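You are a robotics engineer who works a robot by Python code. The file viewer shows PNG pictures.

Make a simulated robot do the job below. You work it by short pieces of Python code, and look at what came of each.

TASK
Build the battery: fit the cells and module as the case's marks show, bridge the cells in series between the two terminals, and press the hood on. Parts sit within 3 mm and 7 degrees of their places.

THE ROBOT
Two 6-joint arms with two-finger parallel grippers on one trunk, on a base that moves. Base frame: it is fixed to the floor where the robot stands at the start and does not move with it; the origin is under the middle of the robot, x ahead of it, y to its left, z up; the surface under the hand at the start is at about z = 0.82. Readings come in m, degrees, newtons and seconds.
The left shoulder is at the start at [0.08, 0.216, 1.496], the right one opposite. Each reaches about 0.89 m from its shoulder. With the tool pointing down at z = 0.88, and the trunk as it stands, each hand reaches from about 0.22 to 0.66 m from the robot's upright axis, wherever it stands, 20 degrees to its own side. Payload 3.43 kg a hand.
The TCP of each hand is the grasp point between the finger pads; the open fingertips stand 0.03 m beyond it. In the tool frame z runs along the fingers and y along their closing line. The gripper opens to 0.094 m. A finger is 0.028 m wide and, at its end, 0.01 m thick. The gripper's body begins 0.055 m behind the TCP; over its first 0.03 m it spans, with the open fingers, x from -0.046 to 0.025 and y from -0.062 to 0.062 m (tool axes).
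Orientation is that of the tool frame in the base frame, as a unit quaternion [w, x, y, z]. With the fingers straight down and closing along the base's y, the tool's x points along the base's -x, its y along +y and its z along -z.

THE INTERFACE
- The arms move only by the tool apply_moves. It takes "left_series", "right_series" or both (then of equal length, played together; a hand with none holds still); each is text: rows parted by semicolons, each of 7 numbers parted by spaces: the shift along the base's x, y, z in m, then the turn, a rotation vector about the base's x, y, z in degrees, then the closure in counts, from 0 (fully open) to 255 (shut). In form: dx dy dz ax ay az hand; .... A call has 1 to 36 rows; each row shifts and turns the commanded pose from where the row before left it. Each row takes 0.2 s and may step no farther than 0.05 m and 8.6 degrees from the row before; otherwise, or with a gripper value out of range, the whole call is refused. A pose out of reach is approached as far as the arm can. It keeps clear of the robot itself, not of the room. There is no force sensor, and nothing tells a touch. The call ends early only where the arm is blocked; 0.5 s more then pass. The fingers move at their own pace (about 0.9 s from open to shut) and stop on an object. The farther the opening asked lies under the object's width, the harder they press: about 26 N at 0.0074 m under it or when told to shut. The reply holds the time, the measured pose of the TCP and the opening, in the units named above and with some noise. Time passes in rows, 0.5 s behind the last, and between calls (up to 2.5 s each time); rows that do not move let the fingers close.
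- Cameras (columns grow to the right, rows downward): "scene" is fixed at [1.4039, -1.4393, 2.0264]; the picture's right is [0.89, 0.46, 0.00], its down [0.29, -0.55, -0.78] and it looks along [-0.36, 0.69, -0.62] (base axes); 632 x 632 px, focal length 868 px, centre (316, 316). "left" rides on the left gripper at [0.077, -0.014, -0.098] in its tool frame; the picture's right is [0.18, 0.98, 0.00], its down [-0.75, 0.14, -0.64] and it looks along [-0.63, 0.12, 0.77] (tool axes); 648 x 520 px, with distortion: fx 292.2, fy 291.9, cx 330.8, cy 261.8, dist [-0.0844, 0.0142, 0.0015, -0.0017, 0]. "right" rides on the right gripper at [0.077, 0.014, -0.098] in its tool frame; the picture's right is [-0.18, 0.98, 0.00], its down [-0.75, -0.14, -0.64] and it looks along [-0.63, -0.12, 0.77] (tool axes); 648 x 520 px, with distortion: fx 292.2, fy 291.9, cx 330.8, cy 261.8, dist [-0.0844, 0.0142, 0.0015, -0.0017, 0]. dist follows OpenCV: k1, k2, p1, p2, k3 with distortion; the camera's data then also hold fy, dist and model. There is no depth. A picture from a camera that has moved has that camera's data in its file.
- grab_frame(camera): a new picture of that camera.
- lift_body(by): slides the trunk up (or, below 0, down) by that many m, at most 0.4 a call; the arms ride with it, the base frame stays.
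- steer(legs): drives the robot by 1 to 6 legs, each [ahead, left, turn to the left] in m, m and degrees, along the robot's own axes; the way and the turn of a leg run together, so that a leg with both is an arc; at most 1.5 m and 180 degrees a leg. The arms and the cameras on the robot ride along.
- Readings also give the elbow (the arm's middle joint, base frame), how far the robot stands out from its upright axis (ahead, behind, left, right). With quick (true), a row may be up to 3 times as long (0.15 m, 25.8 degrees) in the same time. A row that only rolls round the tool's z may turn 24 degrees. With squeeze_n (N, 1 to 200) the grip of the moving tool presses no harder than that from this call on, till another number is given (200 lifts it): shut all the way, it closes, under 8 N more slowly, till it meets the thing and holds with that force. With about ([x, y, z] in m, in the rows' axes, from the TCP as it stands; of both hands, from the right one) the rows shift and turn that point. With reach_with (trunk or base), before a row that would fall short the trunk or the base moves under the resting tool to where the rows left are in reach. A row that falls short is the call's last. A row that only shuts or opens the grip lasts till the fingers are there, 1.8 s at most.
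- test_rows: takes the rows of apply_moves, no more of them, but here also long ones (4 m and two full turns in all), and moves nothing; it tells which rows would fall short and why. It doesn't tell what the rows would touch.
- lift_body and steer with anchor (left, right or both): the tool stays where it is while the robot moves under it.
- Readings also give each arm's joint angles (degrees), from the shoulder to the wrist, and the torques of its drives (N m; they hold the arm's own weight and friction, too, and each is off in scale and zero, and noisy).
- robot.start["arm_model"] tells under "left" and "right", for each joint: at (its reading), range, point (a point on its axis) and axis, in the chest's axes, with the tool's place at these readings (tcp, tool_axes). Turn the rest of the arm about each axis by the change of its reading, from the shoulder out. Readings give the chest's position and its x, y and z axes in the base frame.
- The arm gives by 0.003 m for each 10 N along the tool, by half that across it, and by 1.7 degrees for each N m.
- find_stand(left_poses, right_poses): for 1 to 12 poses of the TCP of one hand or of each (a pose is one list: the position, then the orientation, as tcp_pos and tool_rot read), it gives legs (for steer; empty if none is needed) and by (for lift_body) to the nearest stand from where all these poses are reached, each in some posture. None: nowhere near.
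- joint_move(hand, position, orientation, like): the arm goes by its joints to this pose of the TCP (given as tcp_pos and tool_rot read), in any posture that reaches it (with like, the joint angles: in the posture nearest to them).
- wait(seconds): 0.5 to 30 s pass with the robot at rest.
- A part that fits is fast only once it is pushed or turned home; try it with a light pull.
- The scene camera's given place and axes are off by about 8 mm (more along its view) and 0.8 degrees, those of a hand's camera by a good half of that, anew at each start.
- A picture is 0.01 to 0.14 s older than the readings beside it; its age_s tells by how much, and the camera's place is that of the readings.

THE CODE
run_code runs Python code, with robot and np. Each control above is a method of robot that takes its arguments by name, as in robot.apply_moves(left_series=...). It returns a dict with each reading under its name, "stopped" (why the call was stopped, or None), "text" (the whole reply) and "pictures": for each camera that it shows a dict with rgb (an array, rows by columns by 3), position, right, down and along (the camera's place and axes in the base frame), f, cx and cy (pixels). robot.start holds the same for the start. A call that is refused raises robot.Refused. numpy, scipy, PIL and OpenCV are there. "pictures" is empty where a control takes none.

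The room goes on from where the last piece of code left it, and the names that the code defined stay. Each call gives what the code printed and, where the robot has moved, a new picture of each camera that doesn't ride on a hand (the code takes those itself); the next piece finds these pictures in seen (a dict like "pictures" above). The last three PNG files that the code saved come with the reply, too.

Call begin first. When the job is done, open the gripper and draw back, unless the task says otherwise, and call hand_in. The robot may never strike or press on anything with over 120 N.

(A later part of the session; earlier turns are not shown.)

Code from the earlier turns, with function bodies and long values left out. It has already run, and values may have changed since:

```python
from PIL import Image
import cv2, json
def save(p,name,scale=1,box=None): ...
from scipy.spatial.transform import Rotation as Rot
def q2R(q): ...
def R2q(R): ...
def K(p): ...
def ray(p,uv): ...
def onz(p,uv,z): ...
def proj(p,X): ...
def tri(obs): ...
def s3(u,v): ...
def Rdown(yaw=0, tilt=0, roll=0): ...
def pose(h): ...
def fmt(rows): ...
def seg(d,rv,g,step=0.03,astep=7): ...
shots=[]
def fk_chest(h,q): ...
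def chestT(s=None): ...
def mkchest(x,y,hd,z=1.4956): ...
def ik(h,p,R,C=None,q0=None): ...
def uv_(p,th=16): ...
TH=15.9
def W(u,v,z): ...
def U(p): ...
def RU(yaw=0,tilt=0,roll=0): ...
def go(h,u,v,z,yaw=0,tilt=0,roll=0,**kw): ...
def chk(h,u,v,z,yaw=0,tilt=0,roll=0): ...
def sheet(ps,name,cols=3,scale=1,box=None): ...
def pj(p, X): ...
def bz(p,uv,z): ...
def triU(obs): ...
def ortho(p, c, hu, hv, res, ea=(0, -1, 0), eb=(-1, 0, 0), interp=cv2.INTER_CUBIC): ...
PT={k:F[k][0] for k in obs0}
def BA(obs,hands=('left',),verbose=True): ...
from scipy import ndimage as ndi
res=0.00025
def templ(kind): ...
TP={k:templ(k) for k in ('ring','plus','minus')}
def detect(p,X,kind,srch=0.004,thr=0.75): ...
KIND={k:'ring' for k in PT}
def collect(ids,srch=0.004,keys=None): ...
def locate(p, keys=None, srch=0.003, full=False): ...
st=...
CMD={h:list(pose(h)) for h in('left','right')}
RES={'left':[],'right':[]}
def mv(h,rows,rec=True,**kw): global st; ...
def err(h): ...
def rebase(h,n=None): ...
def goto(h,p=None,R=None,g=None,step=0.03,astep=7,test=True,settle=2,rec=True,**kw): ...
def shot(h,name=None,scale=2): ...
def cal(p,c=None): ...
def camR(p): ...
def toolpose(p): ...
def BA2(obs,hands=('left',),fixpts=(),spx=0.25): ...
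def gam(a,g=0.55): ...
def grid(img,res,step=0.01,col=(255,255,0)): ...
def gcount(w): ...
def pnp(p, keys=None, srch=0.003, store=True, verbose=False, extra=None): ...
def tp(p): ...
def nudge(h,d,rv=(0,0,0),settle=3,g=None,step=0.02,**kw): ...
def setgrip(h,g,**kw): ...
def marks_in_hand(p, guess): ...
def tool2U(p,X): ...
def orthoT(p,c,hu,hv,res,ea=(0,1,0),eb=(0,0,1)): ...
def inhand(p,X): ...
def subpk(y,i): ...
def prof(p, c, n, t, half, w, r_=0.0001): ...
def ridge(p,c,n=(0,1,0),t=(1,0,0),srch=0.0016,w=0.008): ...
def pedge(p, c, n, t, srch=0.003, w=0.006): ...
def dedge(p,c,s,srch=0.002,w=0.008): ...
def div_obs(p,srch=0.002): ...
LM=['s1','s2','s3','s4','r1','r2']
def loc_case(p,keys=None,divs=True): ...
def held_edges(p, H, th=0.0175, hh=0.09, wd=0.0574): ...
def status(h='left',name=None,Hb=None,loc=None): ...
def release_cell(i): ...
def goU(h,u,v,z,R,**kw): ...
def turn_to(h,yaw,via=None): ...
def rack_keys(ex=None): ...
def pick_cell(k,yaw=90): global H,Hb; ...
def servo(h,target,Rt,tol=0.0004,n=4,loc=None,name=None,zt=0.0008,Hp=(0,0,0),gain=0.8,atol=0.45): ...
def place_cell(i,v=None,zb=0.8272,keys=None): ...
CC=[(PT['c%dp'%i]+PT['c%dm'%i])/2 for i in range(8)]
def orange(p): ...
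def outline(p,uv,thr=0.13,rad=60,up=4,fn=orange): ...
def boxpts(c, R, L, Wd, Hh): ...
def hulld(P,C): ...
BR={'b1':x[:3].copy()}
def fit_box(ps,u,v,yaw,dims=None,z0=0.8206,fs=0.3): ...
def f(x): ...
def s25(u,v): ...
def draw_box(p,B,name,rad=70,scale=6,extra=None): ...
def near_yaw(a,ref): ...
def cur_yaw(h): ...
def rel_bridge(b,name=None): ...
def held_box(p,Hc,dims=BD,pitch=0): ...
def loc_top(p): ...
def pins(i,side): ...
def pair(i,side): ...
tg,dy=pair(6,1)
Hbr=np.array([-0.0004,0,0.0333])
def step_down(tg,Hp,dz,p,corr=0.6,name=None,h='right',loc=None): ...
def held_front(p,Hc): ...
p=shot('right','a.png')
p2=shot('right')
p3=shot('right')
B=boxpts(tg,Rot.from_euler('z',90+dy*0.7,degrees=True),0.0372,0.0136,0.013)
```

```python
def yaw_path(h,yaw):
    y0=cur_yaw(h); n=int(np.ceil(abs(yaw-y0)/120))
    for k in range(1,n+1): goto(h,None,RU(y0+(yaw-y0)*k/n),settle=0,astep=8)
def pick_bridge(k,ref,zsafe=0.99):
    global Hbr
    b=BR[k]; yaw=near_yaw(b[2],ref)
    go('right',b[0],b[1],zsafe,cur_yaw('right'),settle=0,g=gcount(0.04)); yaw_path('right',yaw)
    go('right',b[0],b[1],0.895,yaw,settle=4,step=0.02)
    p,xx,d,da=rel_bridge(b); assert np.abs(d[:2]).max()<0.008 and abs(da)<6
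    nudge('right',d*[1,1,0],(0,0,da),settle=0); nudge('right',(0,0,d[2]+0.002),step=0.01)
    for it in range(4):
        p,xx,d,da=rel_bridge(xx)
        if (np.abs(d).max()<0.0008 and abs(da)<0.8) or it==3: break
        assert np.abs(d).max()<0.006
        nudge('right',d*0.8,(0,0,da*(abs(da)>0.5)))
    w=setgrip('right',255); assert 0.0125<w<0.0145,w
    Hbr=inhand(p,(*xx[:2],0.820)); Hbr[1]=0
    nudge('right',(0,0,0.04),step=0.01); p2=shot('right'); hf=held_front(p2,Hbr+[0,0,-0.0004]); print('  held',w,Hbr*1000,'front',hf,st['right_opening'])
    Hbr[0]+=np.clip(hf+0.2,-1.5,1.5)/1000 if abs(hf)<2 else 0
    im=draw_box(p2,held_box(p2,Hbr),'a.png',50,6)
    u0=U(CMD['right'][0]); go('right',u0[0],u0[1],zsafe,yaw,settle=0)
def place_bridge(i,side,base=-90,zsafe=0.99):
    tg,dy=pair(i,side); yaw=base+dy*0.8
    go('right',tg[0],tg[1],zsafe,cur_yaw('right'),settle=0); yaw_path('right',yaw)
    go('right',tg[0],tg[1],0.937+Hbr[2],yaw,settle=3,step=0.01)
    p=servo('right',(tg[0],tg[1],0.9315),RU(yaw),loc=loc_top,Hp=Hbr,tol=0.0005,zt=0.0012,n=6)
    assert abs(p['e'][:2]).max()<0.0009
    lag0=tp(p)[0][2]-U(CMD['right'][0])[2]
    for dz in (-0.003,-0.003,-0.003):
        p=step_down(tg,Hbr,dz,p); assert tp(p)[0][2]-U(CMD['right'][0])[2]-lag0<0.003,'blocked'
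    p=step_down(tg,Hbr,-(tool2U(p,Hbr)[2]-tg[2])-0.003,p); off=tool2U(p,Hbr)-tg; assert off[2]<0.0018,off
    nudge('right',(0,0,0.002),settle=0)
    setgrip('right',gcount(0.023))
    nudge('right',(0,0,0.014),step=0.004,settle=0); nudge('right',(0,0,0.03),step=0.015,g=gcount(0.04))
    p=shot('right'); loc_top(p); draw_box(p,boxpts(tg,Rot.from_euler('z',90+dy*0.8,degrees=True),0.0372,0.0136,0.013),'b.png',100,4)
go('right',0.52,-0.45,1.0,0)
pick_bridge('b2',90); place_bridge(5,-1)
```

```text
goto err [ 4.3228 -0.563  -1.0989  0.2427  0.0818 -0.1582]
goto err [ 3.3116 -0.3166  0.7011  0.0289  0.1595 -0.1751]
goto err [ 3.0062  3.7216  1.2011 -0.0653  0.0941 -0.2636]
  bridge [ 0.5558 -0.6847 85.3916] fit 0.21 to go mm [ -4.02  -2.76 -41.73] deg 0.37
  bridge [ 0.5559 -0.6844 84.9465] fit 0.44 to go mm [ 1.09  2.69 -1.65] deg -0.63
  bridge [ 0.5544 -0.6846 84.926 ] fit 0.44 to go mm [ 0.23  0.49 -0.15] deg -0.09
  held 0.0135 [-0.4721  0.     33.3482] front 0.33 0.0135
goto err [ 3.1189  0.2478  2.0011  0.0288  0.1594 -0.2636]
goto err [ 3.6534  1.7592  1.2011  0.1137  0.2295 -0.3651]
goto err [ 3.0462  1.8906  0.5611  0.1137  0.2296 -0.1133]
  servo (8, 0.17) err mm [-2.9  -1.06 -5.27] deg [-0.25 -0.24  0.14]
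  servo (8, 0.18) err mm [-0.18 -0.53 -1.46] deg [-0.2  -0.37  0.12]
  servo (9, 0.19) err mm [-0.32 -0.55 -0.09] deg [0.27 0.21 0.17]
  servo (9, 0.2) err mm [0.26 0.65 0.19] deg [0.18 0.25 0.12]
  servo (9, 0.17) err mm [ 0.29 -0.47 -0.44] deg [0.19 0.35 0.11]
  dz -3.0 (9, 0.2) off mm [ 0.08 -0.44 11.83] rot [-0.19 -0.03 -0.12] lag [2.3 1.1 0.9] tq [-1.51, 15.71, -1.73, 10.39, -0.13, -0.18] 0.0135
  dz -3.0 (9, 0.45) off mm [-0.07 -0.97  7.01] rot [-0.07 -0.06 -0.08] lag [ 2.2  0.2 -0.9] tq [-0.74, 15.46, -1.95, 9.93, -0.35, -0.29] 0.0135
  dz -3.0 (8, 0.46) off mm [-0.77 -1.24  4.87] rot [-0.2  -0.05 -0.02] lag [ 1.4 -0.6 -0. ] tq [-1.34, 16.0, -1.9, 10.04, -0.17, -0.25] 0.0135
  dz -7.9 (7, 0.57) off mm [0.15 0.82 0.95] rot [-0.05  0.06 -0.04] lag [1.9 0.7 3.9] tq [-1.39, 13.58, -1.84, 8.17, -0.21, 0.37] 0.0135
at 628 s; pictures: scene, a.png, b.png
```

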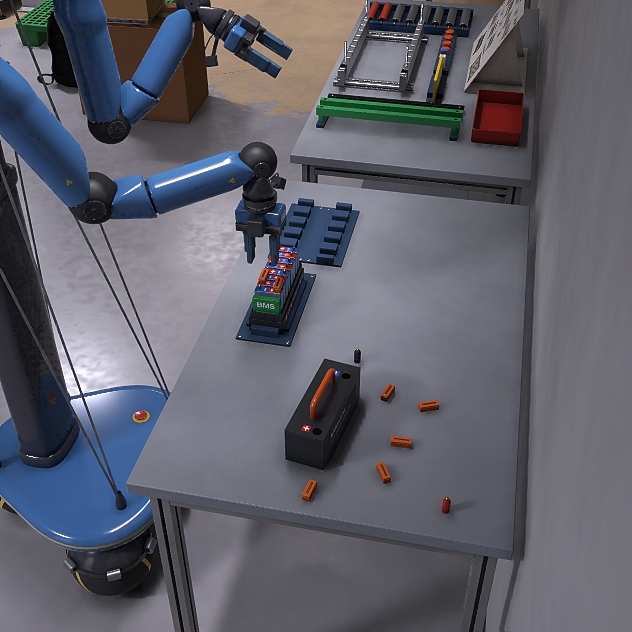

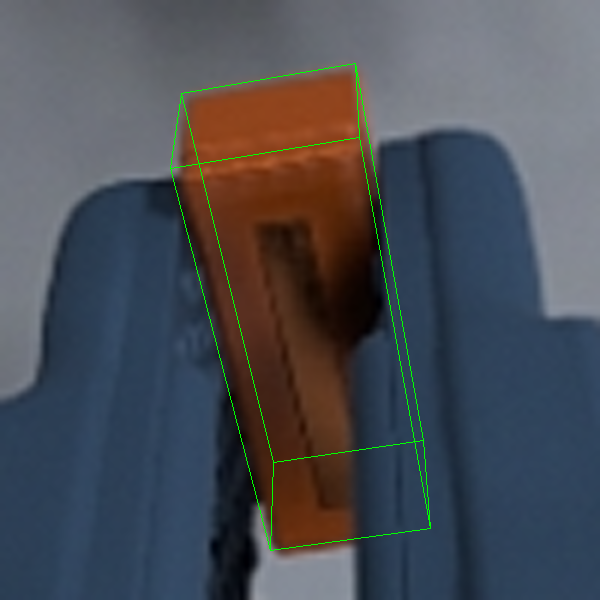

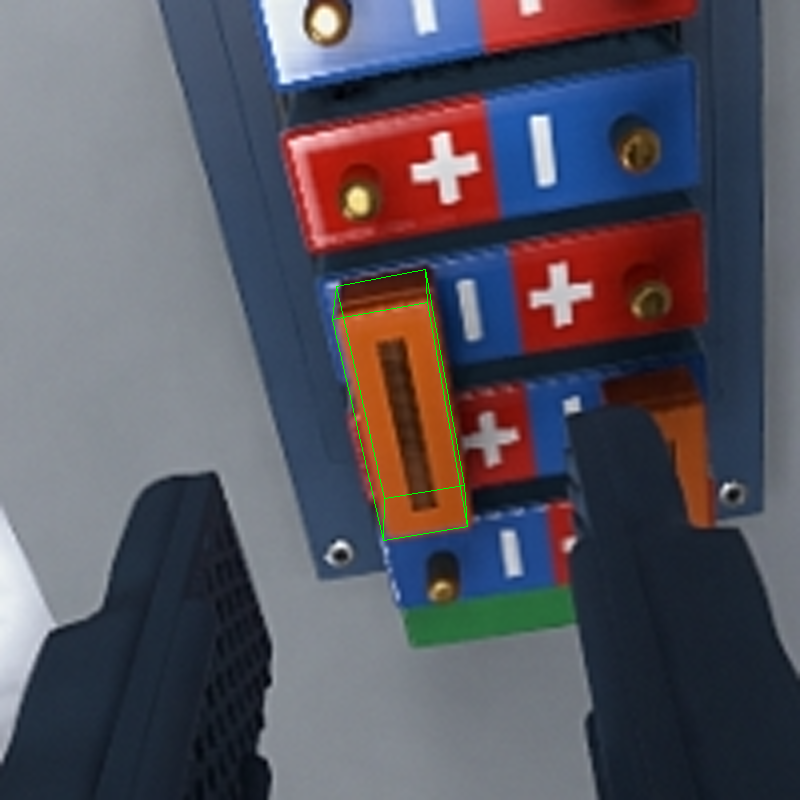

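```python
def resync(h):
    CMD[h]=list(pose(h)); RES[h]=[]
def body(fn,**kw):
    # base or trunk move: the commanded poses ride with the chest
    global st
    C0=chestT(); st=fn(**kw); D=chestT()@np.linalg.inv(C0); Rd=Rot.from_matrix(D[:3,:3])
    for h in CMD:
        CMD[h]=[Rd.apply(CMD[h][0])+D[:3,3],Rd*CMD[h][1]]
    print('  body',st['stopped'],U(st['chest position']),round(np.degrees(np.arctan2(st['chest axes'][0][1],st['chest axes'][0][0]))-TH,2),'err',np.round(err('right'),2))
    if st['stopped']: raise RuntimeError(st['stopped'])
go('right',0.50,-0.40,1.02,-45,settle=0); go('right',0.50,-0.45,1.02,0,settle=3)
body(robot.steer,legs=[[0.12,-0.02,0]]); body(robot.steer,legs=[[0.10,0,0]])
print(st['stands out'],U(st['right_tcp_pos']),U(st['left_tcp_pos']))
shot('right','a.png')
```

```text
body None [ 0.1373 -0.3518  1.4955] -0.41 err [ 1.48 -2.21  0.79  0.09 -0.08 -0.36]
  body None [ 0.2324 -0.3525  1.4942] -0.4 err [ 2.52 -2.4   3.63  0.09 -0.01 -0.36]
[0.531, 0.402, 0.446, 0.348] [ 0.7194 -0.4757  1.0222] [0.6726 0.0275 1.2538]
at 636 s; pictures: scene, a.png
```

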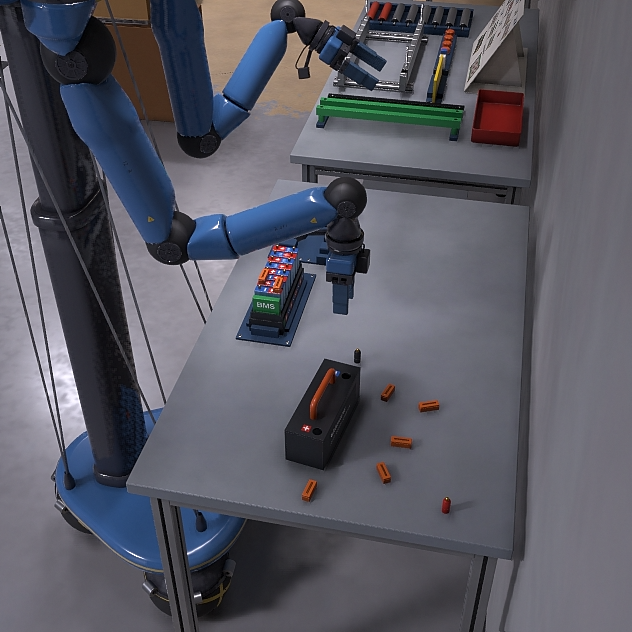

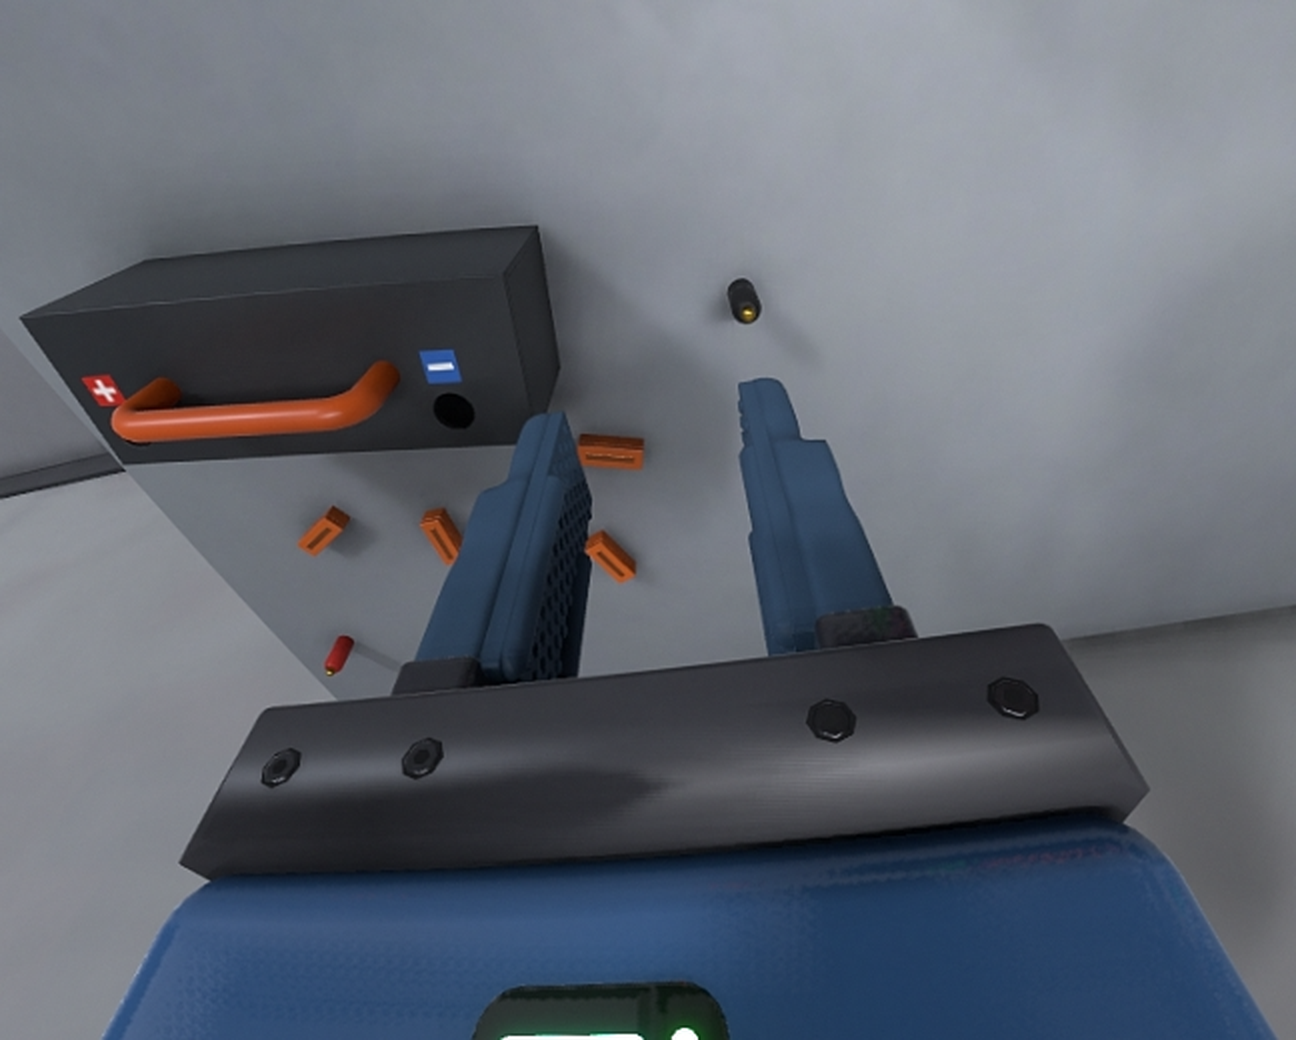

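```python
resync('left')
CMD['right'][0]=CMD['right'][0]+W(0.002,0,0.001)
def chkz(dz,h,u,v,z,yaw=0,tilt=0,roll=0):
    C=chestT().copy(); C[2,3]=1.495+dz; q,e,m=ik(h,W(u,v,z),RU(yaw,tilt,roll),C); return (tuple(int(a) for a in q[[0,3,5,6]]) if e<1e-3 else None)
for dz in (0,-0.05,-0.1,-0.15):
    print(dz)
    for k,ref in (('b3',90),('b4',-60),('b5',0),('b6',0),('b7',-90)):
        b=BR[k]; print('  ',k,[chkz(dz,'right',b[0],b[1],z,near_yaw(b[2],ref)) for z in(0.853,0.99)])
    print('   case',[chkz(dz,'right',u,v,z,-90) for u,v in((0.52,-0.24),(0.558,-0.31),(0.52,-0.364)) for z in (0.95,0.99)])
    print('   red',[chkz(dz,'right',0.962,-0.784,0.86,-18,t) for t in(0,-20,-30)])
```

```text
0
   b3 [(28, 51, -74, -110), (28, 82, -101, -110)]
   b4 [None, (16, 56, -91, 44)]
   b5 [None, (8, 55, -91, -10)]
   b6 [None, (-2, 39, -84, -20)]
   b7 [(-5, 32, -66, 111), (-5, 72, -98, 111)]
   case [(-58, 94, -99, 147), (-58, 100, -106, 147), (-46, 100, -100, 136), (-46, 106, -107, 136), (-44, 110, -100, 134), (-44, 117, -108, 134)]
   red [None, None, None]
-0.05
   b3 [(28, 65, -85, -110), (28, 89, -110, -110)]
   b4 [(16, 25, -68, 44), (16, 65, -100, 44)]
   b5 [(8, 22, -67, -10), (8, 64, -100, -10)]
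   b6 [None, (-2, 51, -94, -20)]
   b7 [(-5, 52, -81, 111), (-5, 79, -106, 111)]
   case [(-58, 102, -108, 147), (-58, 107, -115, 147), (-46, 108, -109, 136), (-46, 113, -116, 136), (-44, 118, -109, 134), (-44, 124, -117, 134)]
   red [None, None, None]
-0.1
   b3 [(28, 76, -95, -110), (28, 95, -118, -110)]
   b4 [(16, 47, -84, 44), (16, 72, -108, 44)]
   b5 [(8, 46, -83, -10), (8, 71, -108, -10)]
   b6 [(-2, 17, -70, -21), (-2, 59, -103, -20)]
   b7 [(-5, 65, -91, 111), (-5, 85, -114, 111)]
   case [(-58, 108, -117, 147), (-58, 113, -124, 147), (-46, 114, -118, 136), (-46, 119, -125, 136), (-44, 125, -119, 134), (-44, 130, -127, 134)]
   red [None, None, None]
-0.15
   b3 [(28, 84, -104, -110), (28, 99, -126, -110)]
   b4 [(16, 59, -94, 44), (16, 77, -116, 44)]
   b5 [(8, 58, -94, -10), (8, 76, -115, -10)]
   b6 [(-2, 43, -87, -20), (-2, 65, -110, -20)]
   b7 [(-5, 74, -100, 111), (-5, 90, -122, 111)]
   case [(-57, 114, -126, 147), (-57, 117, -132, 147), (-46, 120, -127, 136), (-46, 123, -134, 136), (-44, 131, -129, 134), (-44, 135, -137, 134)]
   red [None, (17, 21, -55, 0), (18, 43, -55, 0)]
at 636 s; pictures: none, as the robot has not moved
```

```python
CK=LM+['c%d%s'%(i,s) for i in range(8) for s in 'pm']
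def trunk(dz):
    d=1.495+dz-st['chest position'][2]
    if abs(d)>0.005: body(robot.lift_body,by=round(float(d),3))
def remap(p,moved):
    print('  remap',pnp(p,keys=[k for k in CK if not(k[0]=='c' and int(k[1]) in moved)]),end=' ')
    for i in moved:
        ds=[]
        for s in 'pm':
            k='c%d%s'%(i,s); d=detect(p,PT[k],KIND[k],0.002,0.85)
            if d is not None: ds.append(bz(p,d,PT[k][2])-PT[k])
        if ds:
            d=np.mean(ds,0); print(i,np.round(np.array(ds)[:,:2]*1000,2).tolist(),end=' ')
            for s in 'pm': PT['c%d%s'%(i,s)]=PT['c%d%s'%(i,s)]+d
            CC[i]=(PT['c%dp'%i]+PT['c%dm'%i])/2
    print()
def place_bridge(i,side,base=-90,zsafe=0.99,moved=()):
    tg,dy=pair(i,side); yaw=base+dy*0.8
    u0=U(CMD['right'][0]); go('right',u0[0],u0[1],zsafe,cur_yaw('right'),settle=0)
    yaw_path('right',yaw)
    go('right',tg[0],tg[1],zsafe,yaw,settle=3)
    if moved:
        go('right',tg[0],tg[1]-0.03,zsafe,yaw,settle=3); remap(shot('right'),moved); tg,dy=pair(i,side); yaw=base+dy*0.8
        go('right',tg[0],tg[1],zsafe,yaw,settle=0)
    go('right',tg[0],tg[1],0.938+Hbr[2],yaw,settle=3,step=0.01)
    p=servo('right',(tg[0],tg[1],0.9315),RU(yaw),loc=loc_top,Hp=Hbr,tol=0.0005,zt=0.0012,n=6)
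    assert abs(p['e'][:2]).max()<0.0009
    lag0=tp(p)[0][2]-U(CMD['right'][0])[2]
    for dz in (-0.003,-0.003,-0.003):
        p=step_down(tg,Hbr,dz,p); assert tp(p)[0][2]-U(CMD['right'][0])[2]-lag0<0.003,'blocked'
    p=step_down(tg,Hbr,-(tool2U(p,Hbr)[2]-tg[2])-0.003,p); off=tool2U(p,Hbr)-tg; assert off[2]<0.002,off
    nudge('right',(0,0,0.002),settle=0)
    setgrip('right',gcount(0.023))
    nudge('right',(0,0,0.014),step=0.004,settle=0); nudge('right',(0,0,0.03),step=0.015,g=gcount(0.04))
    p=shot('right'); loc_top(p); draw_box(p,boxpts(tg,Rot.from_euler('z',90+dy*0.8,degrees=True),0.0372,0.0136,0.013),'b.png',100,4)
def pick_bridge(k,ref,zsafe=0.99,dz=0):
    global Hbr
    b=BR[k]; yaw=near_yaw(b[2],ref)
    u0=U(CMD['right'][0]); go('right',u0[0],u0[1],1.0,cur_yaw('right'),settle=0,g=gcount(0.04))
    go('right',b[0],b[1],1.0,cur_yaw('right'),settle=0); yaw_path('right',yaw)
    if dz:
        go('right',b[0],b[1],zsafe+0.06,yaw,settle=0); trunk(dz)
    go('right',b[0],b[1],0.897,yaw,settle=4,step=0.02)
    p,xx,d,da=rel_bridge(b); assert np.abs(d[:2]).max()<0.009 and abs(da)<6
    nudge('right',d*[1,1,0],(0,0,da),settle=0); nudge('right',(0,0,d[2]+0.002),step=0.01)
    for it in range(4):
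        p,xx,d,da=rel_bridge(xx)
        if (np.abs(d).max()<0.0008 and abs(da)<0.8) or it==3: break
        assert np.abs(d).max()<0.006
        nudge('right',d*0.8,(0,0,da*(abs(da)>0.5)))
    w=setgrip('right',255); assert 0.0125<w<0.0145,w
    Hbr=inhand(p,(*xx[:2],0.820)); Hbr[1]=0
    nudge('right',(0,0,0.04),step=0.01); p2=shot('right'); print('  held',w,Hbr*1000,'front',held_front(p2,Hbr),st['right_opening'])
    im=draw_box(p2,held_box(p2,Hbr),'a.png',50,6)
    if dz: trunk(0)
    u0=U(CMD['right'][0]); go('right',u0[0],u0[1],1.0,yaw,settle=0)
pick_bridge('b3',90)
```

```text
goto err [ 1.9651 -1.6764  1.6227  0.1304  0.2205 -0.3458]
  bridge [ 0.7254 -0.7975 82.1654] fit 0.43 to go mm [ -3.83   2.46 -44.2 ] deg 0.93
  bridge [ 0.725  -0.7977 81.607 ] fit 0.34 to go mm [ 1.52 -1.37 -2.03] deg -0.65
  bridge [ 0.7245 -0.7968 81.7737] fit 0.47 to go mm [ 0.36 -0.09 -0.5 ] deg 0.01
  held 0.0134 [ 0.0933  0.     33.6947] front -0.45 0.0134
at 651 s; pictures: scene, a.png
```

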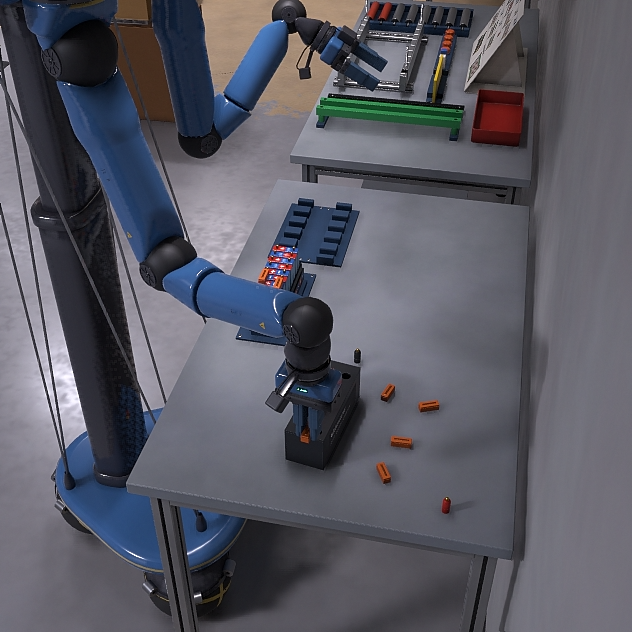

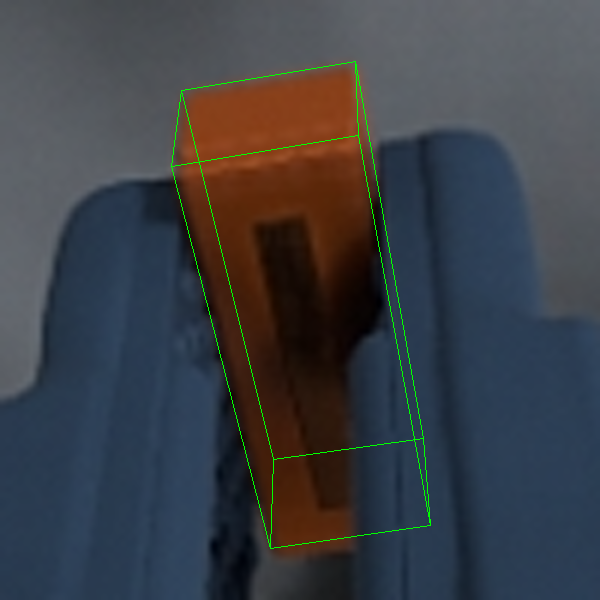

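```python
place_bridge(4,1,zsafe=1.0,moved=(5,6,7))
```

```text
goto err [ 3.3589 -1.1272  3.1027  0.0199  0.1128 -0.1642]
goto err [ 3.3997 -0.6189  2.2027 -0.2988  0.205  -0.3473]
goto err [ 1.5987 -2.1231  3.5027  0.0222  0.1606 -0.0953]
  remap (2, 0.05) 5 [[0.23, 0.16]] 6 [[0.18, -0.3]] 
  servo (7, 0.26) err mm [-1.94  2.29 -7.07] deg [ 0.11 -0.2   0.  ]
Traceback (most recent call last):
  File "code64", line 2, in <module>
    place_bridge(4,1,zsafe=1.0,moved=(5,6,7))
    ~~~~~~~~~~~~^^^^^^^^^^^^^^^^^^^^^^^^^^^^^
  File "code63", line 27, in place_bridge
    p=servo('right',(tg[0],tg[1],0.9315),RU(yaw),loc=loc_top,Hp=Hbr,tol=0.0005,zt=0.0012,n=6)
  File "code37", line 8, in servo
    assert np.abs(e).max()<0.007
           ^^^^^^^^^^^^^^^^^^^^^
AssertionError
at 665 s; pictures: scene
```

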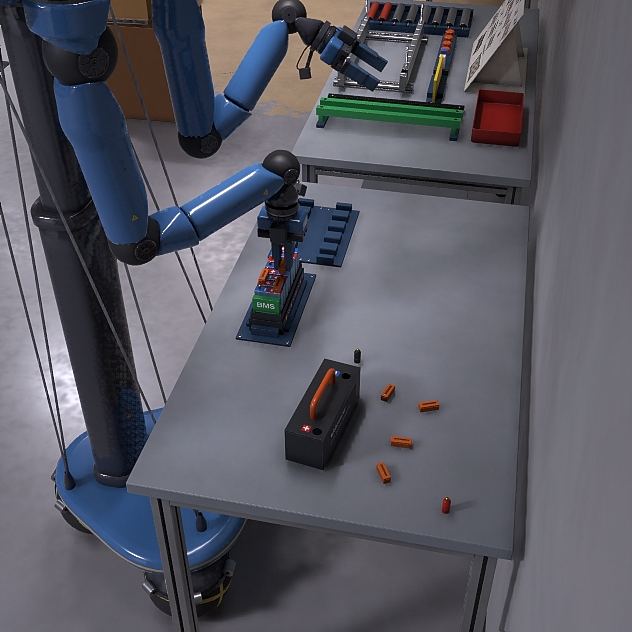

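```python
def servo(h,target,Rt,tol=0.0004,n=4,loc=None,name=None,zt=0.0008,Hp=(0,0,0),gain=0.8,atol=0.45):
    for it in range(n):
        p=shot(h,name); q=(loc or pnp)(p); t,R=toolpose(p); e=np.array(target)-tool2U(p,Hp); ea=U((Rt*R.inv()).as_rotvec(degrees=True))
        print('  servo',q,'err mm',np.round(e*1000,2),'deg',np.round(ea,2))
        ok=(np.abs(e[:2])<tol).all() and abs(e[2])<zt and np.abs(ea).max()<atol
        if ok or it==n-1: p['ok']=ok; p['e']=e; return p
        assert np.abs(e[:2]).max()<0.007 and abs(e[2])<0.012
        nudge(h,e*gain,0.6*ea*(np.abs(ea)>atol*0.8))
def finish_bridge(i,side,base=-90):
    tg,dy=pair(i,side); yaw=base+dy*0.8
    p=servo('right',(tg[0],tg[1],0.9315),RU(yaw),loc=loc_top,Hp=Hbr,tol=0.0005,zt=0.0012,n=6,name='c.png')
    assert abs(p['e'][:2]).max()<0.0009
    lag0=tp(p)[0][2]-U(CMD['right'][0])[2]
    for dz in (-0.003,-0.003,-0.003):
        p=step_down(tg,Hbr,dz,p); assert tp(p)[0][2]-U(CMD['right'][0])[2]-lag0<0.003,'blocked'
    p=step_down(tg,Hbr,-(tool2U(p,Hbr)[2]-tg[2])-0.003,p); off=tool2U(p,Hbr)-tg; assert off[2]<0.002,off
    nudge('right',(0,0,0.002),settle=0)
    setgrip('right',gcount(0.023))
    nudge('right',(0,0,0.014),step=0.004,settle=0); nudge('right',(0,0,0.03),step=0.015,g=gcount(0.04))
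    p=shot('right'); loc_top(p); draw_box(p,boxpts(tg,Rot.from_euler('z',90+dy*0.8,degrees=True),0.0372,0.0136,0.013),'b.png',100,4)
finish_bridge(4,1)
```

```text
servo (7, 0.26) err mm [-1.94  2.29 -7.07] deg [ 0.11 -0.2   0.  ]
  servo (6, 0.24) err mm [-0.37  0.   -0.66] deg [ 0.02 -0.23  0.06]
  dz -3.0 (6, 0.23) off mm [ 0.67  0.06 11.7 ] rot [-0.02  0.24 -0.02] lag [ 2.6 -1.8  0.2] tq [-1.36, 8.61, -1.78, 10.45, -0.11, -0.15] 0.0134
  dz -3.0 (6, 0.23) off mm [0.88 0.15 9.44] rot [-0.08  0.24 -0.01] lag [ 3.2 -1.7  0.9] tq [-1.24, 8.72, -1.83, 10.4, -0.13, -0.18] 0.0134
  dz -3.0 (6, 0.24) off mm [ 0.44 -0.7   6.76] rot [-0.05  0.29 -0.04] lag [ 3.3 -2.5  1.2] tq [-1.28, 8.52, -1.93, 10.26, -0.16, -0.21] 0.0134
  dz -9.8 (5, 0.51) off mm [ 0.67  1.35 -0.32] rot [ 0.1   0.04 -0.07] lag [ 3.6 -0.9  3.9] tq [-1.36, 5.87, -1.82, 7.61, -0.03, 0.04] 0.0134
at 675 s; pictures: scene, c.png, b.png
```

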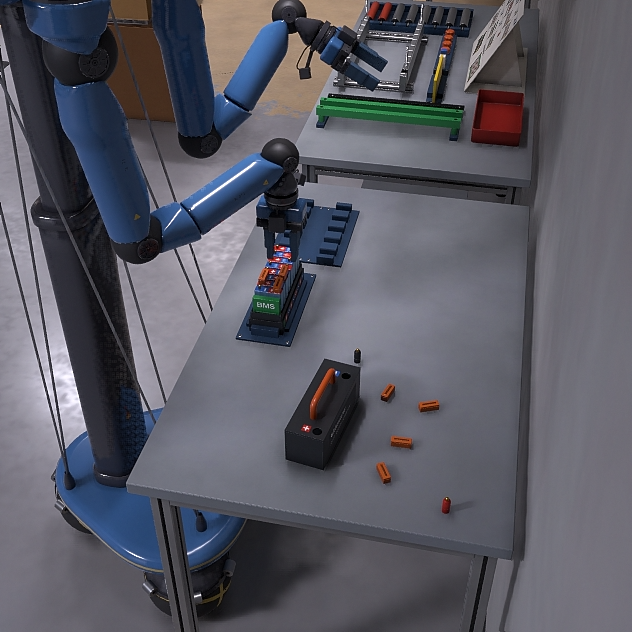

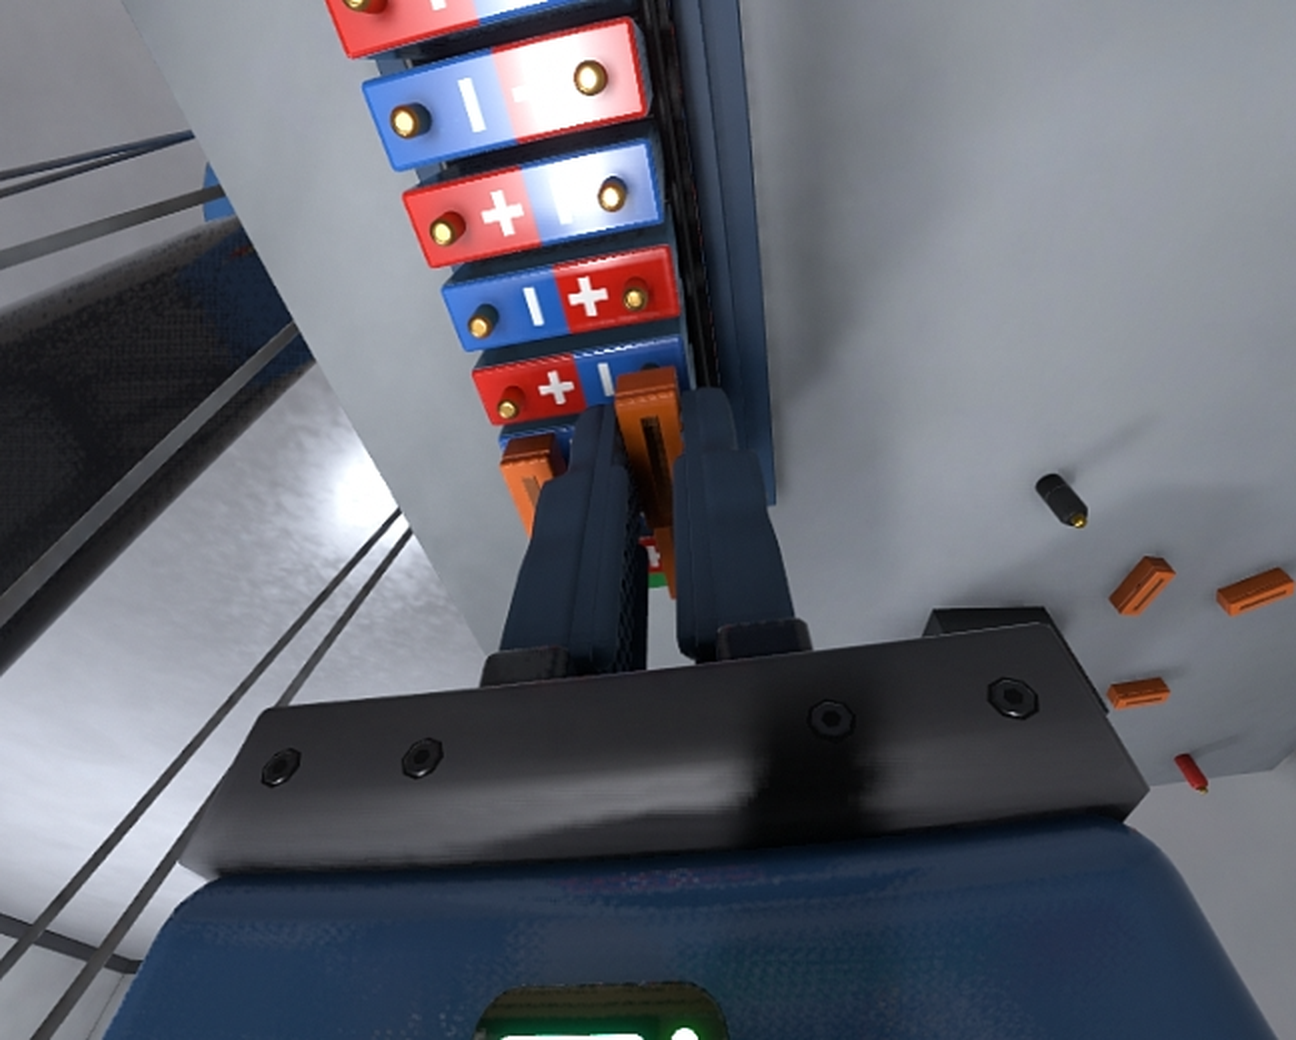

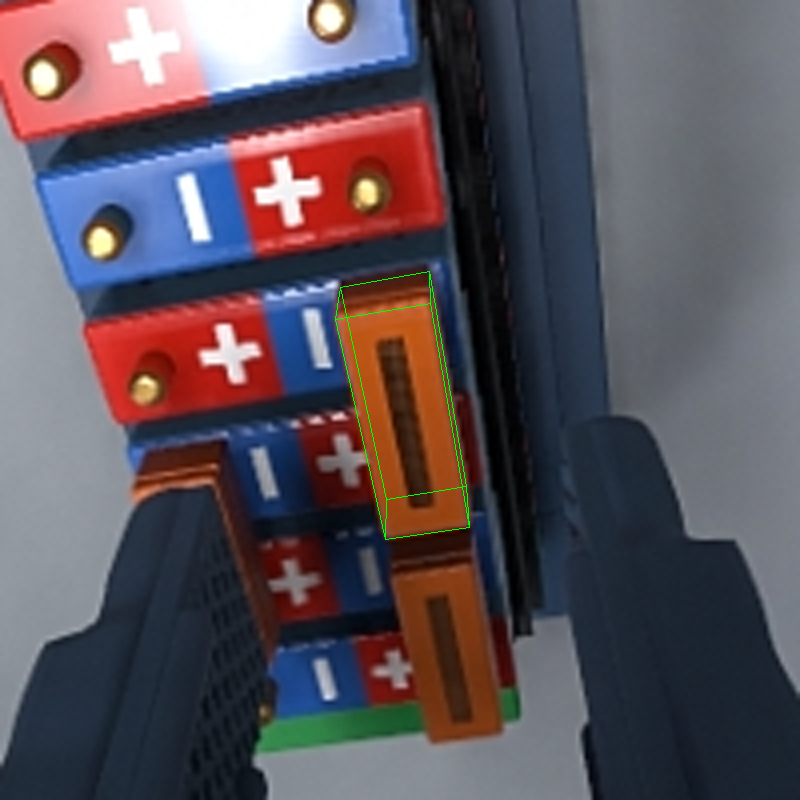

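```python
def detect(p,X,kind,srch=0.004,thr=0.75):
    uv=pj(p,X)
    if not(10<uv[0]<638 and 10<uv[1]<420): return None
    t=TP[kind]; o=ortho(p,X,(t.shape[0]//2)*res+srch,(t.shape[1]//2)*res+srch,res).astype(np.float32)
    g=o.min(2) if kind!='ring' else o[...,0]
    if kind!='ring':
        bg=ndi.gaussian_filter(ndi.grey_opening(g,size=(21,21)),4)
        if bg[bg.shape[0]//2,bg.shape[1]//2]>190: return None
        g=(g-bg)/(275-bg)
    m=cv2.matchTemplate(np.ascontiguousarray(g),t,cv2.TM_CCOEFF_NORMED); i,j=np.unravel_index(m.argmax(),m.shape)
    if m[i,j]<thr or i in(0,m.shape[0]-1) or j in (0,m.shape[1]-1): return None
    di=0.5*(m[i-1,j]-m[i+1,j])/(m[i-1,j]-2*m[i,j]+m[i+1,j]); dj=0.5*(m[i,j-1]-m[i,j+1])/(m[i,j-1]-2*m[i,j]+m[i,j+1])
    return pj(p,np.array(X)+[-(i+di-m.shape[0]//2)*res,-(j+dj-m.shape[1]//2)*res,0])
for q in shots[-7:]: print(loc_top(q),tp(q)[0])
def survey():
    # two views of the case; refit the cells' marks with the screws fixed
    ii=[]
    for v in [(0.565,-0.31,1.02,0),(0.565,-0.28,1.02,-35)]:
        go('right',*v,settle=3,g=0); q=shot('right'); pnp(q,keys=CK); ii.append(q)
    for i in range(8):
        ds=[]
        for q in ii:
            for s in 'pm':
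                k='c%d%s'%(i,s); d=detect(q,PT[k],KIND[k],0.002,0.88)
                if d is not None: ds.append(bz(q,d,PT[k][2])-PT[k])
        if ds:
            d=np.median(ds,0); print(i,len(ds),np.round(d[:2]*1000,2),end='; ')
            for s in 'pm': PT['c%d%s'%(i,s)]=PT['c%d%s'%(i,s)]+d
            CC[i]=(PT['c%dp'%i]+PT['c%dm'%i])/2
    print(); save(ii[0],'c.png',3,(100,0,560,330))
def place_bridge(i,side,base=-90,zsafe=1.0):
    tg,dy=pair(i,side); yaw=base+dy*0.8
    u0=U(CMD['right'][0]); go('right',u0[0],u0[1],zsafe,cur_yaw('right'),settle=0)
    yaw_path('right',yaw); go('right',tg[0],tg[1],zsafe,yaw,settle=0)
    go('right',tg[0],tg[1],0.938+Hbr[2],yaw,settle=3,step=0.01)
    finish_bridge(i,side,base)
survey()
pick_bridge('b7',-90,dz=-0.05); place_bridge(3,-1)
```

```text
(7, 0.2) [ 0.56   -0.3114  0.9727]
(6, 0.2) [ 0.5585 -0.3091  0.9666]
(6, 0.21) [ 0.5588 -0.3091  0.9639]
(6, 0.2) [ 0.559  -0.309   0.9615]
(6, 0.22) [ 0.5586 -0.3099  0.9589]
(5, 0.56) [ 0.5584 -0.3082  0.9506]
(10, 0.25) [ 0.558  -0.308   0.9964]
goto err [ 2.3112  0.0862  2.5027 -0.1577  0.2019 -0.239 ]
0 4 [-0. -0.]; 1 4 [ 0.01 -0.01]; 2 4 [ 0.03 -0.03]; 3 4 [ 0.04 -0.11]; 4 4 [ 0.07 -0.02]; 5 3 [0.04 0.4 ]; 6 3 [-0.06  0.07]; 7 4 [-0.13 -0.07]; 
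goto err [ 2.0641 -0.0513  2.7027 -0.1085  0.3054 -0.126 ]
goto err [ 2.9502 -1.905   3.3027  0.1908  0.3665 -0.2318]
goto err [ 1.3323 -2.2552  1.5027  0.246   0.2661  0.0923]
  body None [ 0.2348 -0.3524  1.445 ] -0.4 err [ 2.54 -1.86  1.39  0.25  0.27  0.09]
goto err [ 0.7759 -3.517   3.0253  0.3465  0.3213  0.0923]
  bridge [ 0.8221 -0.5249 73.9378] fit 0.46 to go mm [ -0.83   3.95 -45.87] deg 0.37
  bridge [ 0.8203 -0.5241 73.098 ] fit 0.73 to go mm [-1.52 -0.07 -0.35] deg -0.49
  bridge [ 0.8203 -0.5242 72.9444] fit 0.7 to go mm [-1.85 -1.54 -1.16] deg -0.6
  bridge [ 0.8213 -0.5249 73.1769] fit 0.6 to go mm [ 0.87 -0.49 -0.35] deg 0.05
  bridge [ 0.8215 -0.5257 72.8628] fit 0.61 to go mm [-0.46  0.19 -0.29] deg -0.17
  held 0.0136 [ 0.0086  0.     33.4872] front -1.64 0.0136
  body None [ 0.2357 -0.3523  1.4953] -0.41 err [-0.07 -3.19  1.33  0.04  0.15 -0.17]
goto err [ 3.6925 -3.1228  2.7092  0.0452  0.1557 -0.3939]
goto err [ 3.7887 -3.1502  2.3992  0.0452  0.1557 -0.3939]
goto err [ 2.2516 -4.8959  3.2992 -0.0682  0.0921 -0.2611]
goto err [-1.5762 -3.66    0.4992  0.1843  0.1364 -0.5827]
goto err [-0.4285 -2.9159  3.5992  0.1843  0.1364 -0.5827]
  servo (10, 0.35) err mm [ 0.29  3.82 -8.53] deg [-0.13 -0.02  0.43]
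  servo (8, 0.34) err mm [-0.97  0.62 -0.88] deg [-0.07 -0.1   0.02]
  servo (8, 0.27) err mm [ 0.1  -0.01 -0.48] deg [-0.09 -0.11 -0.04]
  dz -3.0 (8, 0.33) off mm [ 0.5   1.16 10.52] rot [ 0.12  0.09 -0.22] lag [ 1.  -2.5  0.8] tq [-1.45, 8.18, -1.91, 10.43, -0.13, -0.15] 0.0136
  dz -3.0 (8, 0.31) off mm [-0.79  0.27  7.97] rot [ 0.17  0.16 -0.16] lag [ 0.1 -2.7  1.3] tq [-1.33, 8.44, -1.97, 10.68, -0.12, -0.18] 0.0136
  dz -3.0 (7, 0.32) off mm [-0.51  0.36  5.3 ] rot [ 0.05  0.05 -0.18] lag [-0.2 -2.4  1.6] tq [-1.29, 8.57, -1.93, 10.36, -0.13, -0.17] 0.0136
  dz -8.3 (7, 0.38) off mm [-0.47  0.19  0.38] rot [-0.21 -0.07 -0.19] lag [-0.5 -2.2  5. ] tq [-1.48, 6.01, -1.81, 7.37, 0.11, 0.19] 0.0136
at 716 s; pictures: scene, a.png, c.png, b.png
```

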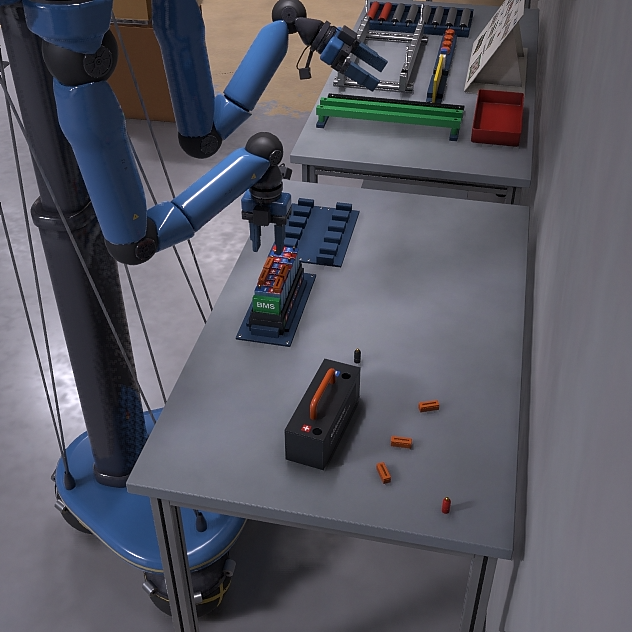

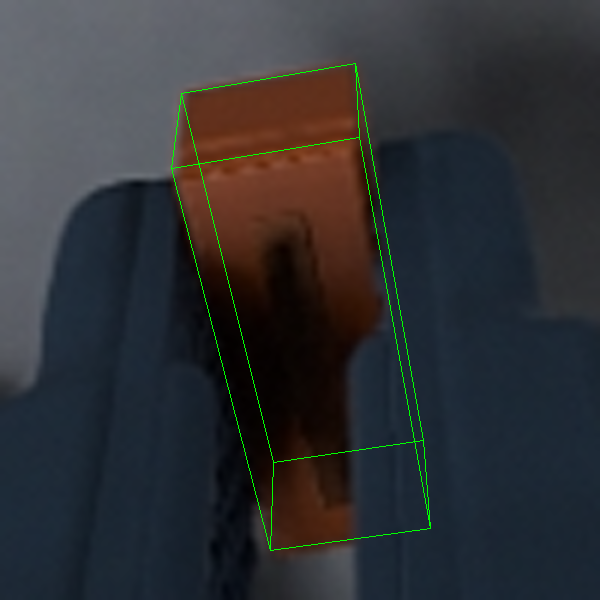

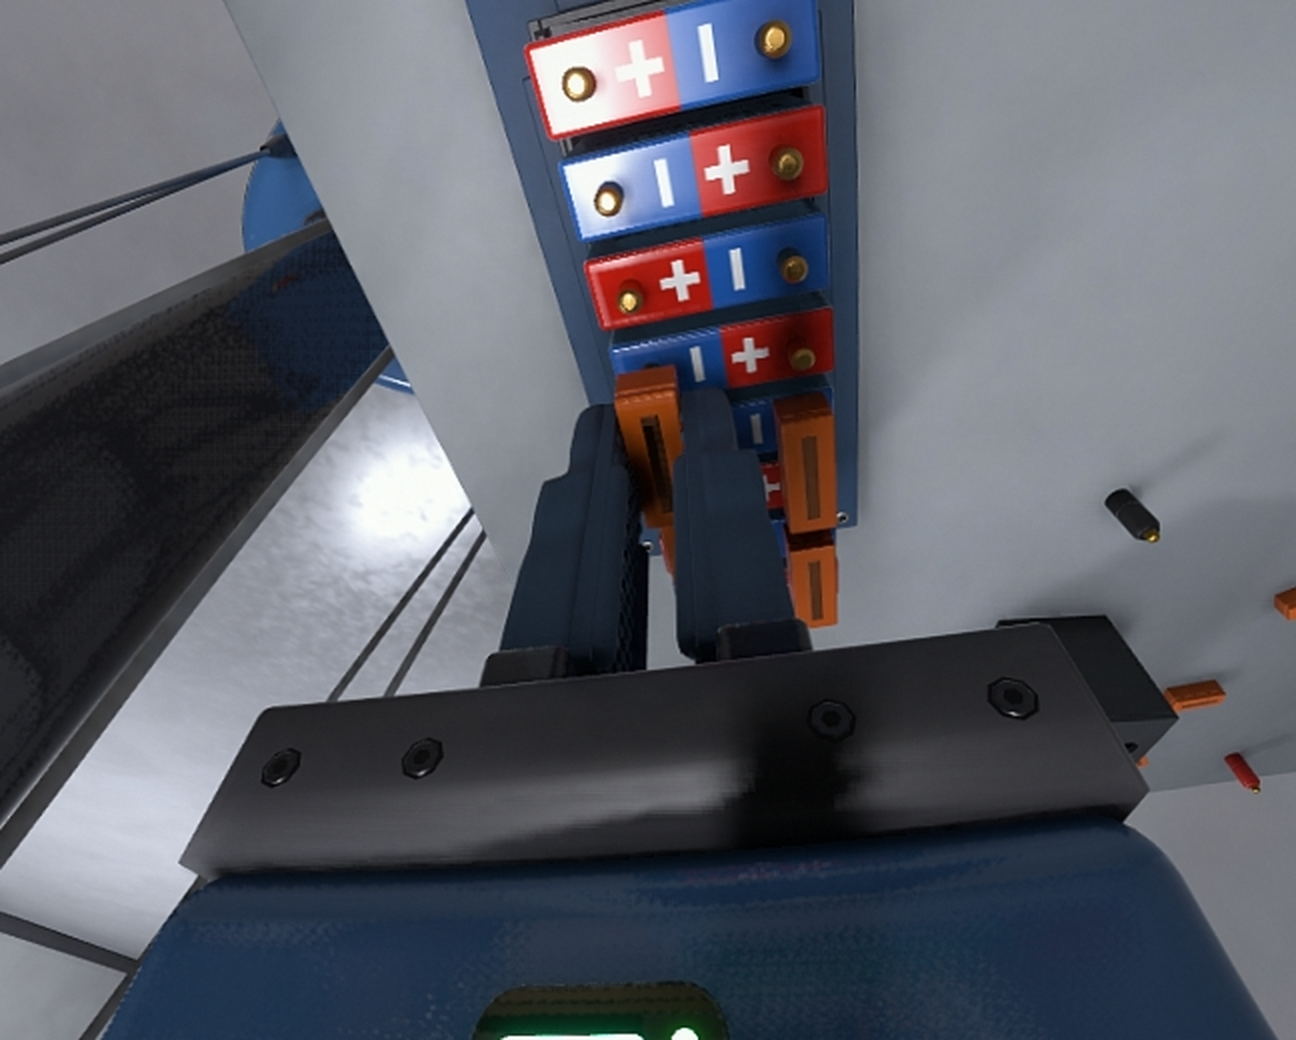

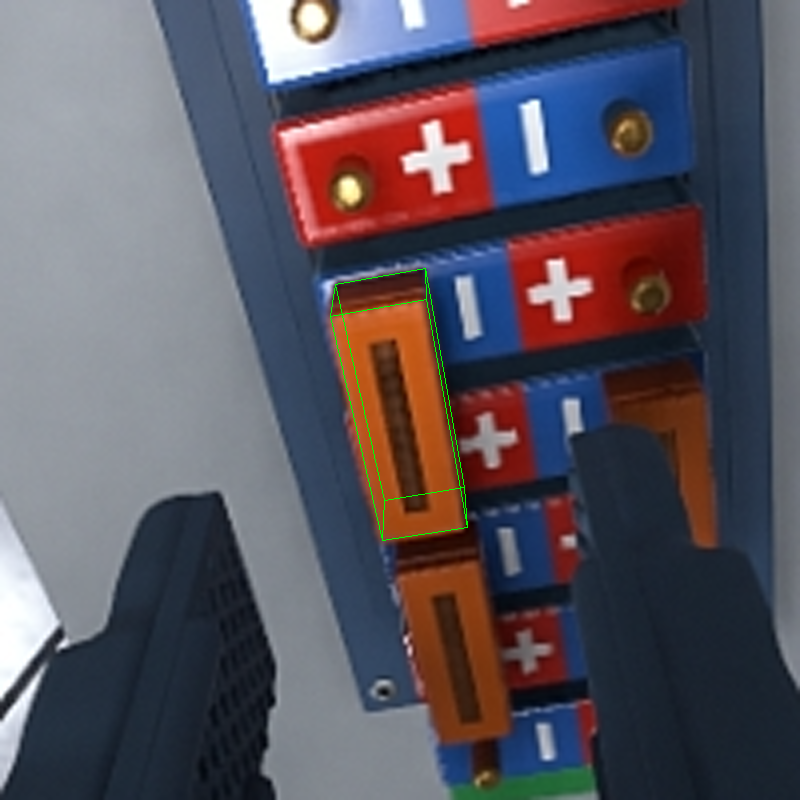

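```python
CMD['right'][0]=CMD['right'][0]+W(0.001,-0.0025,0.002)
survey()
pick_bridge('b5',0,dz=-0.10); place_bridge(2,1)
```

```text
0 4 [ 0.01 -0.01]; 1 4 [-0.01 -0.05]; 2 4 [-0.   -0.06]; 3 4 [0.01 0.02]; 4 3 [0.03 0.06]; 5 3 [-0.04  0.  ]; 6 3 [-0.02  0.  ]; 7 3 [-0.05  0.03]; 
  body None [ 0.2367 -0.3529  1.3954] -0.4 err [-2.59 -0.44  0.03 -0.21  0.14 -0.04]
goto err [-1.0337 -2.3407  1.7903 -0.1001  0.1274 -0.0365]
  bridge [ 0.8662 -0.6494  2.5288] fit 0.26 to go mm [  0.75   3.34 -45.8 ] deg 0.4
  bridge [ 0.8656 -0.6509  2.0592] fit 0.44 to go mm [ 1.09 -0.86 -0.49] deg -0.47
  bridge [ 0.8663 -0.6504  2.4713] fit 0.55 to go mm [-0.45  0.1  -0.4 ] deg -0.04
  held 0.0137 [ 0.3754  0.     33.5963] front -1.03 0.0137
  body None [ 0.2359 -0.3522  1.4934] -0.41 err [-0.71 -1.98  1.68 -0.11  0.12  0.04]
goto err [-4.0376 -0.5116  3.0968  0.0273  0.2275 -0.2629]
goto err [-3.7898 -1.1021  3.5968 -0.0864  0.2411 -0.0365]
goto err [ 1.5951  1.887   2.0968  0.0207  0.1608 -0.23  ]
  servo (9, 0.18) err mm [ 0.1   0.6  -8.24] deg [ 0.13 -0.17  0.15]
  servo (9, 0.19) err mm [ 1.29  0.67 -1.42] deg [ 0.17 -0.21  0.11]
  servo (8, 0.15) err mm [ 0.31 -0.5  -0.04] deg [ 0.09 -0.19  0.16]
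  dz -3.0 (9, 0.17) off mm [-0.88  0.59 11.17] rot [-0.11  0.16 -0.14] lag [-2.1 -0.4  1.7] tq [-1.17, 11.34, -1.69, 10.27, -0.14, -0.17] 0.0137
  dz -3.0 (8, 0.17) off mm [-0.08  0.04  8.3 ] rot [-0.11  0.2  -0.15] lag [-1.8 -0.6  1.8] tq [-1.3, 11.2, -1.74, 10.29, -0.13, -0.16] 0.0137
  dz -3.0 (7, 0.13) off mm [0.69 0.19 4.81] rot [-0.11  0.22 -0.15] lag [-1.  -0.4  1.3] tq [-1.35, 10.59, -1.76, 10.51, -0.13, -0.15] 0.0137
  dz -7.8 (6, 0.11) off mm [-0.29 -0.16  0.25] rot [ 0.06  0.13 -0.16] lag [-1.7 -0.8  4.6] tq [-1.14, 8.5, -1.8, 8.44, -0.34, -0.04] 0.0137
at 759 s; pictures: scene, a.png, c.png, b.png
```

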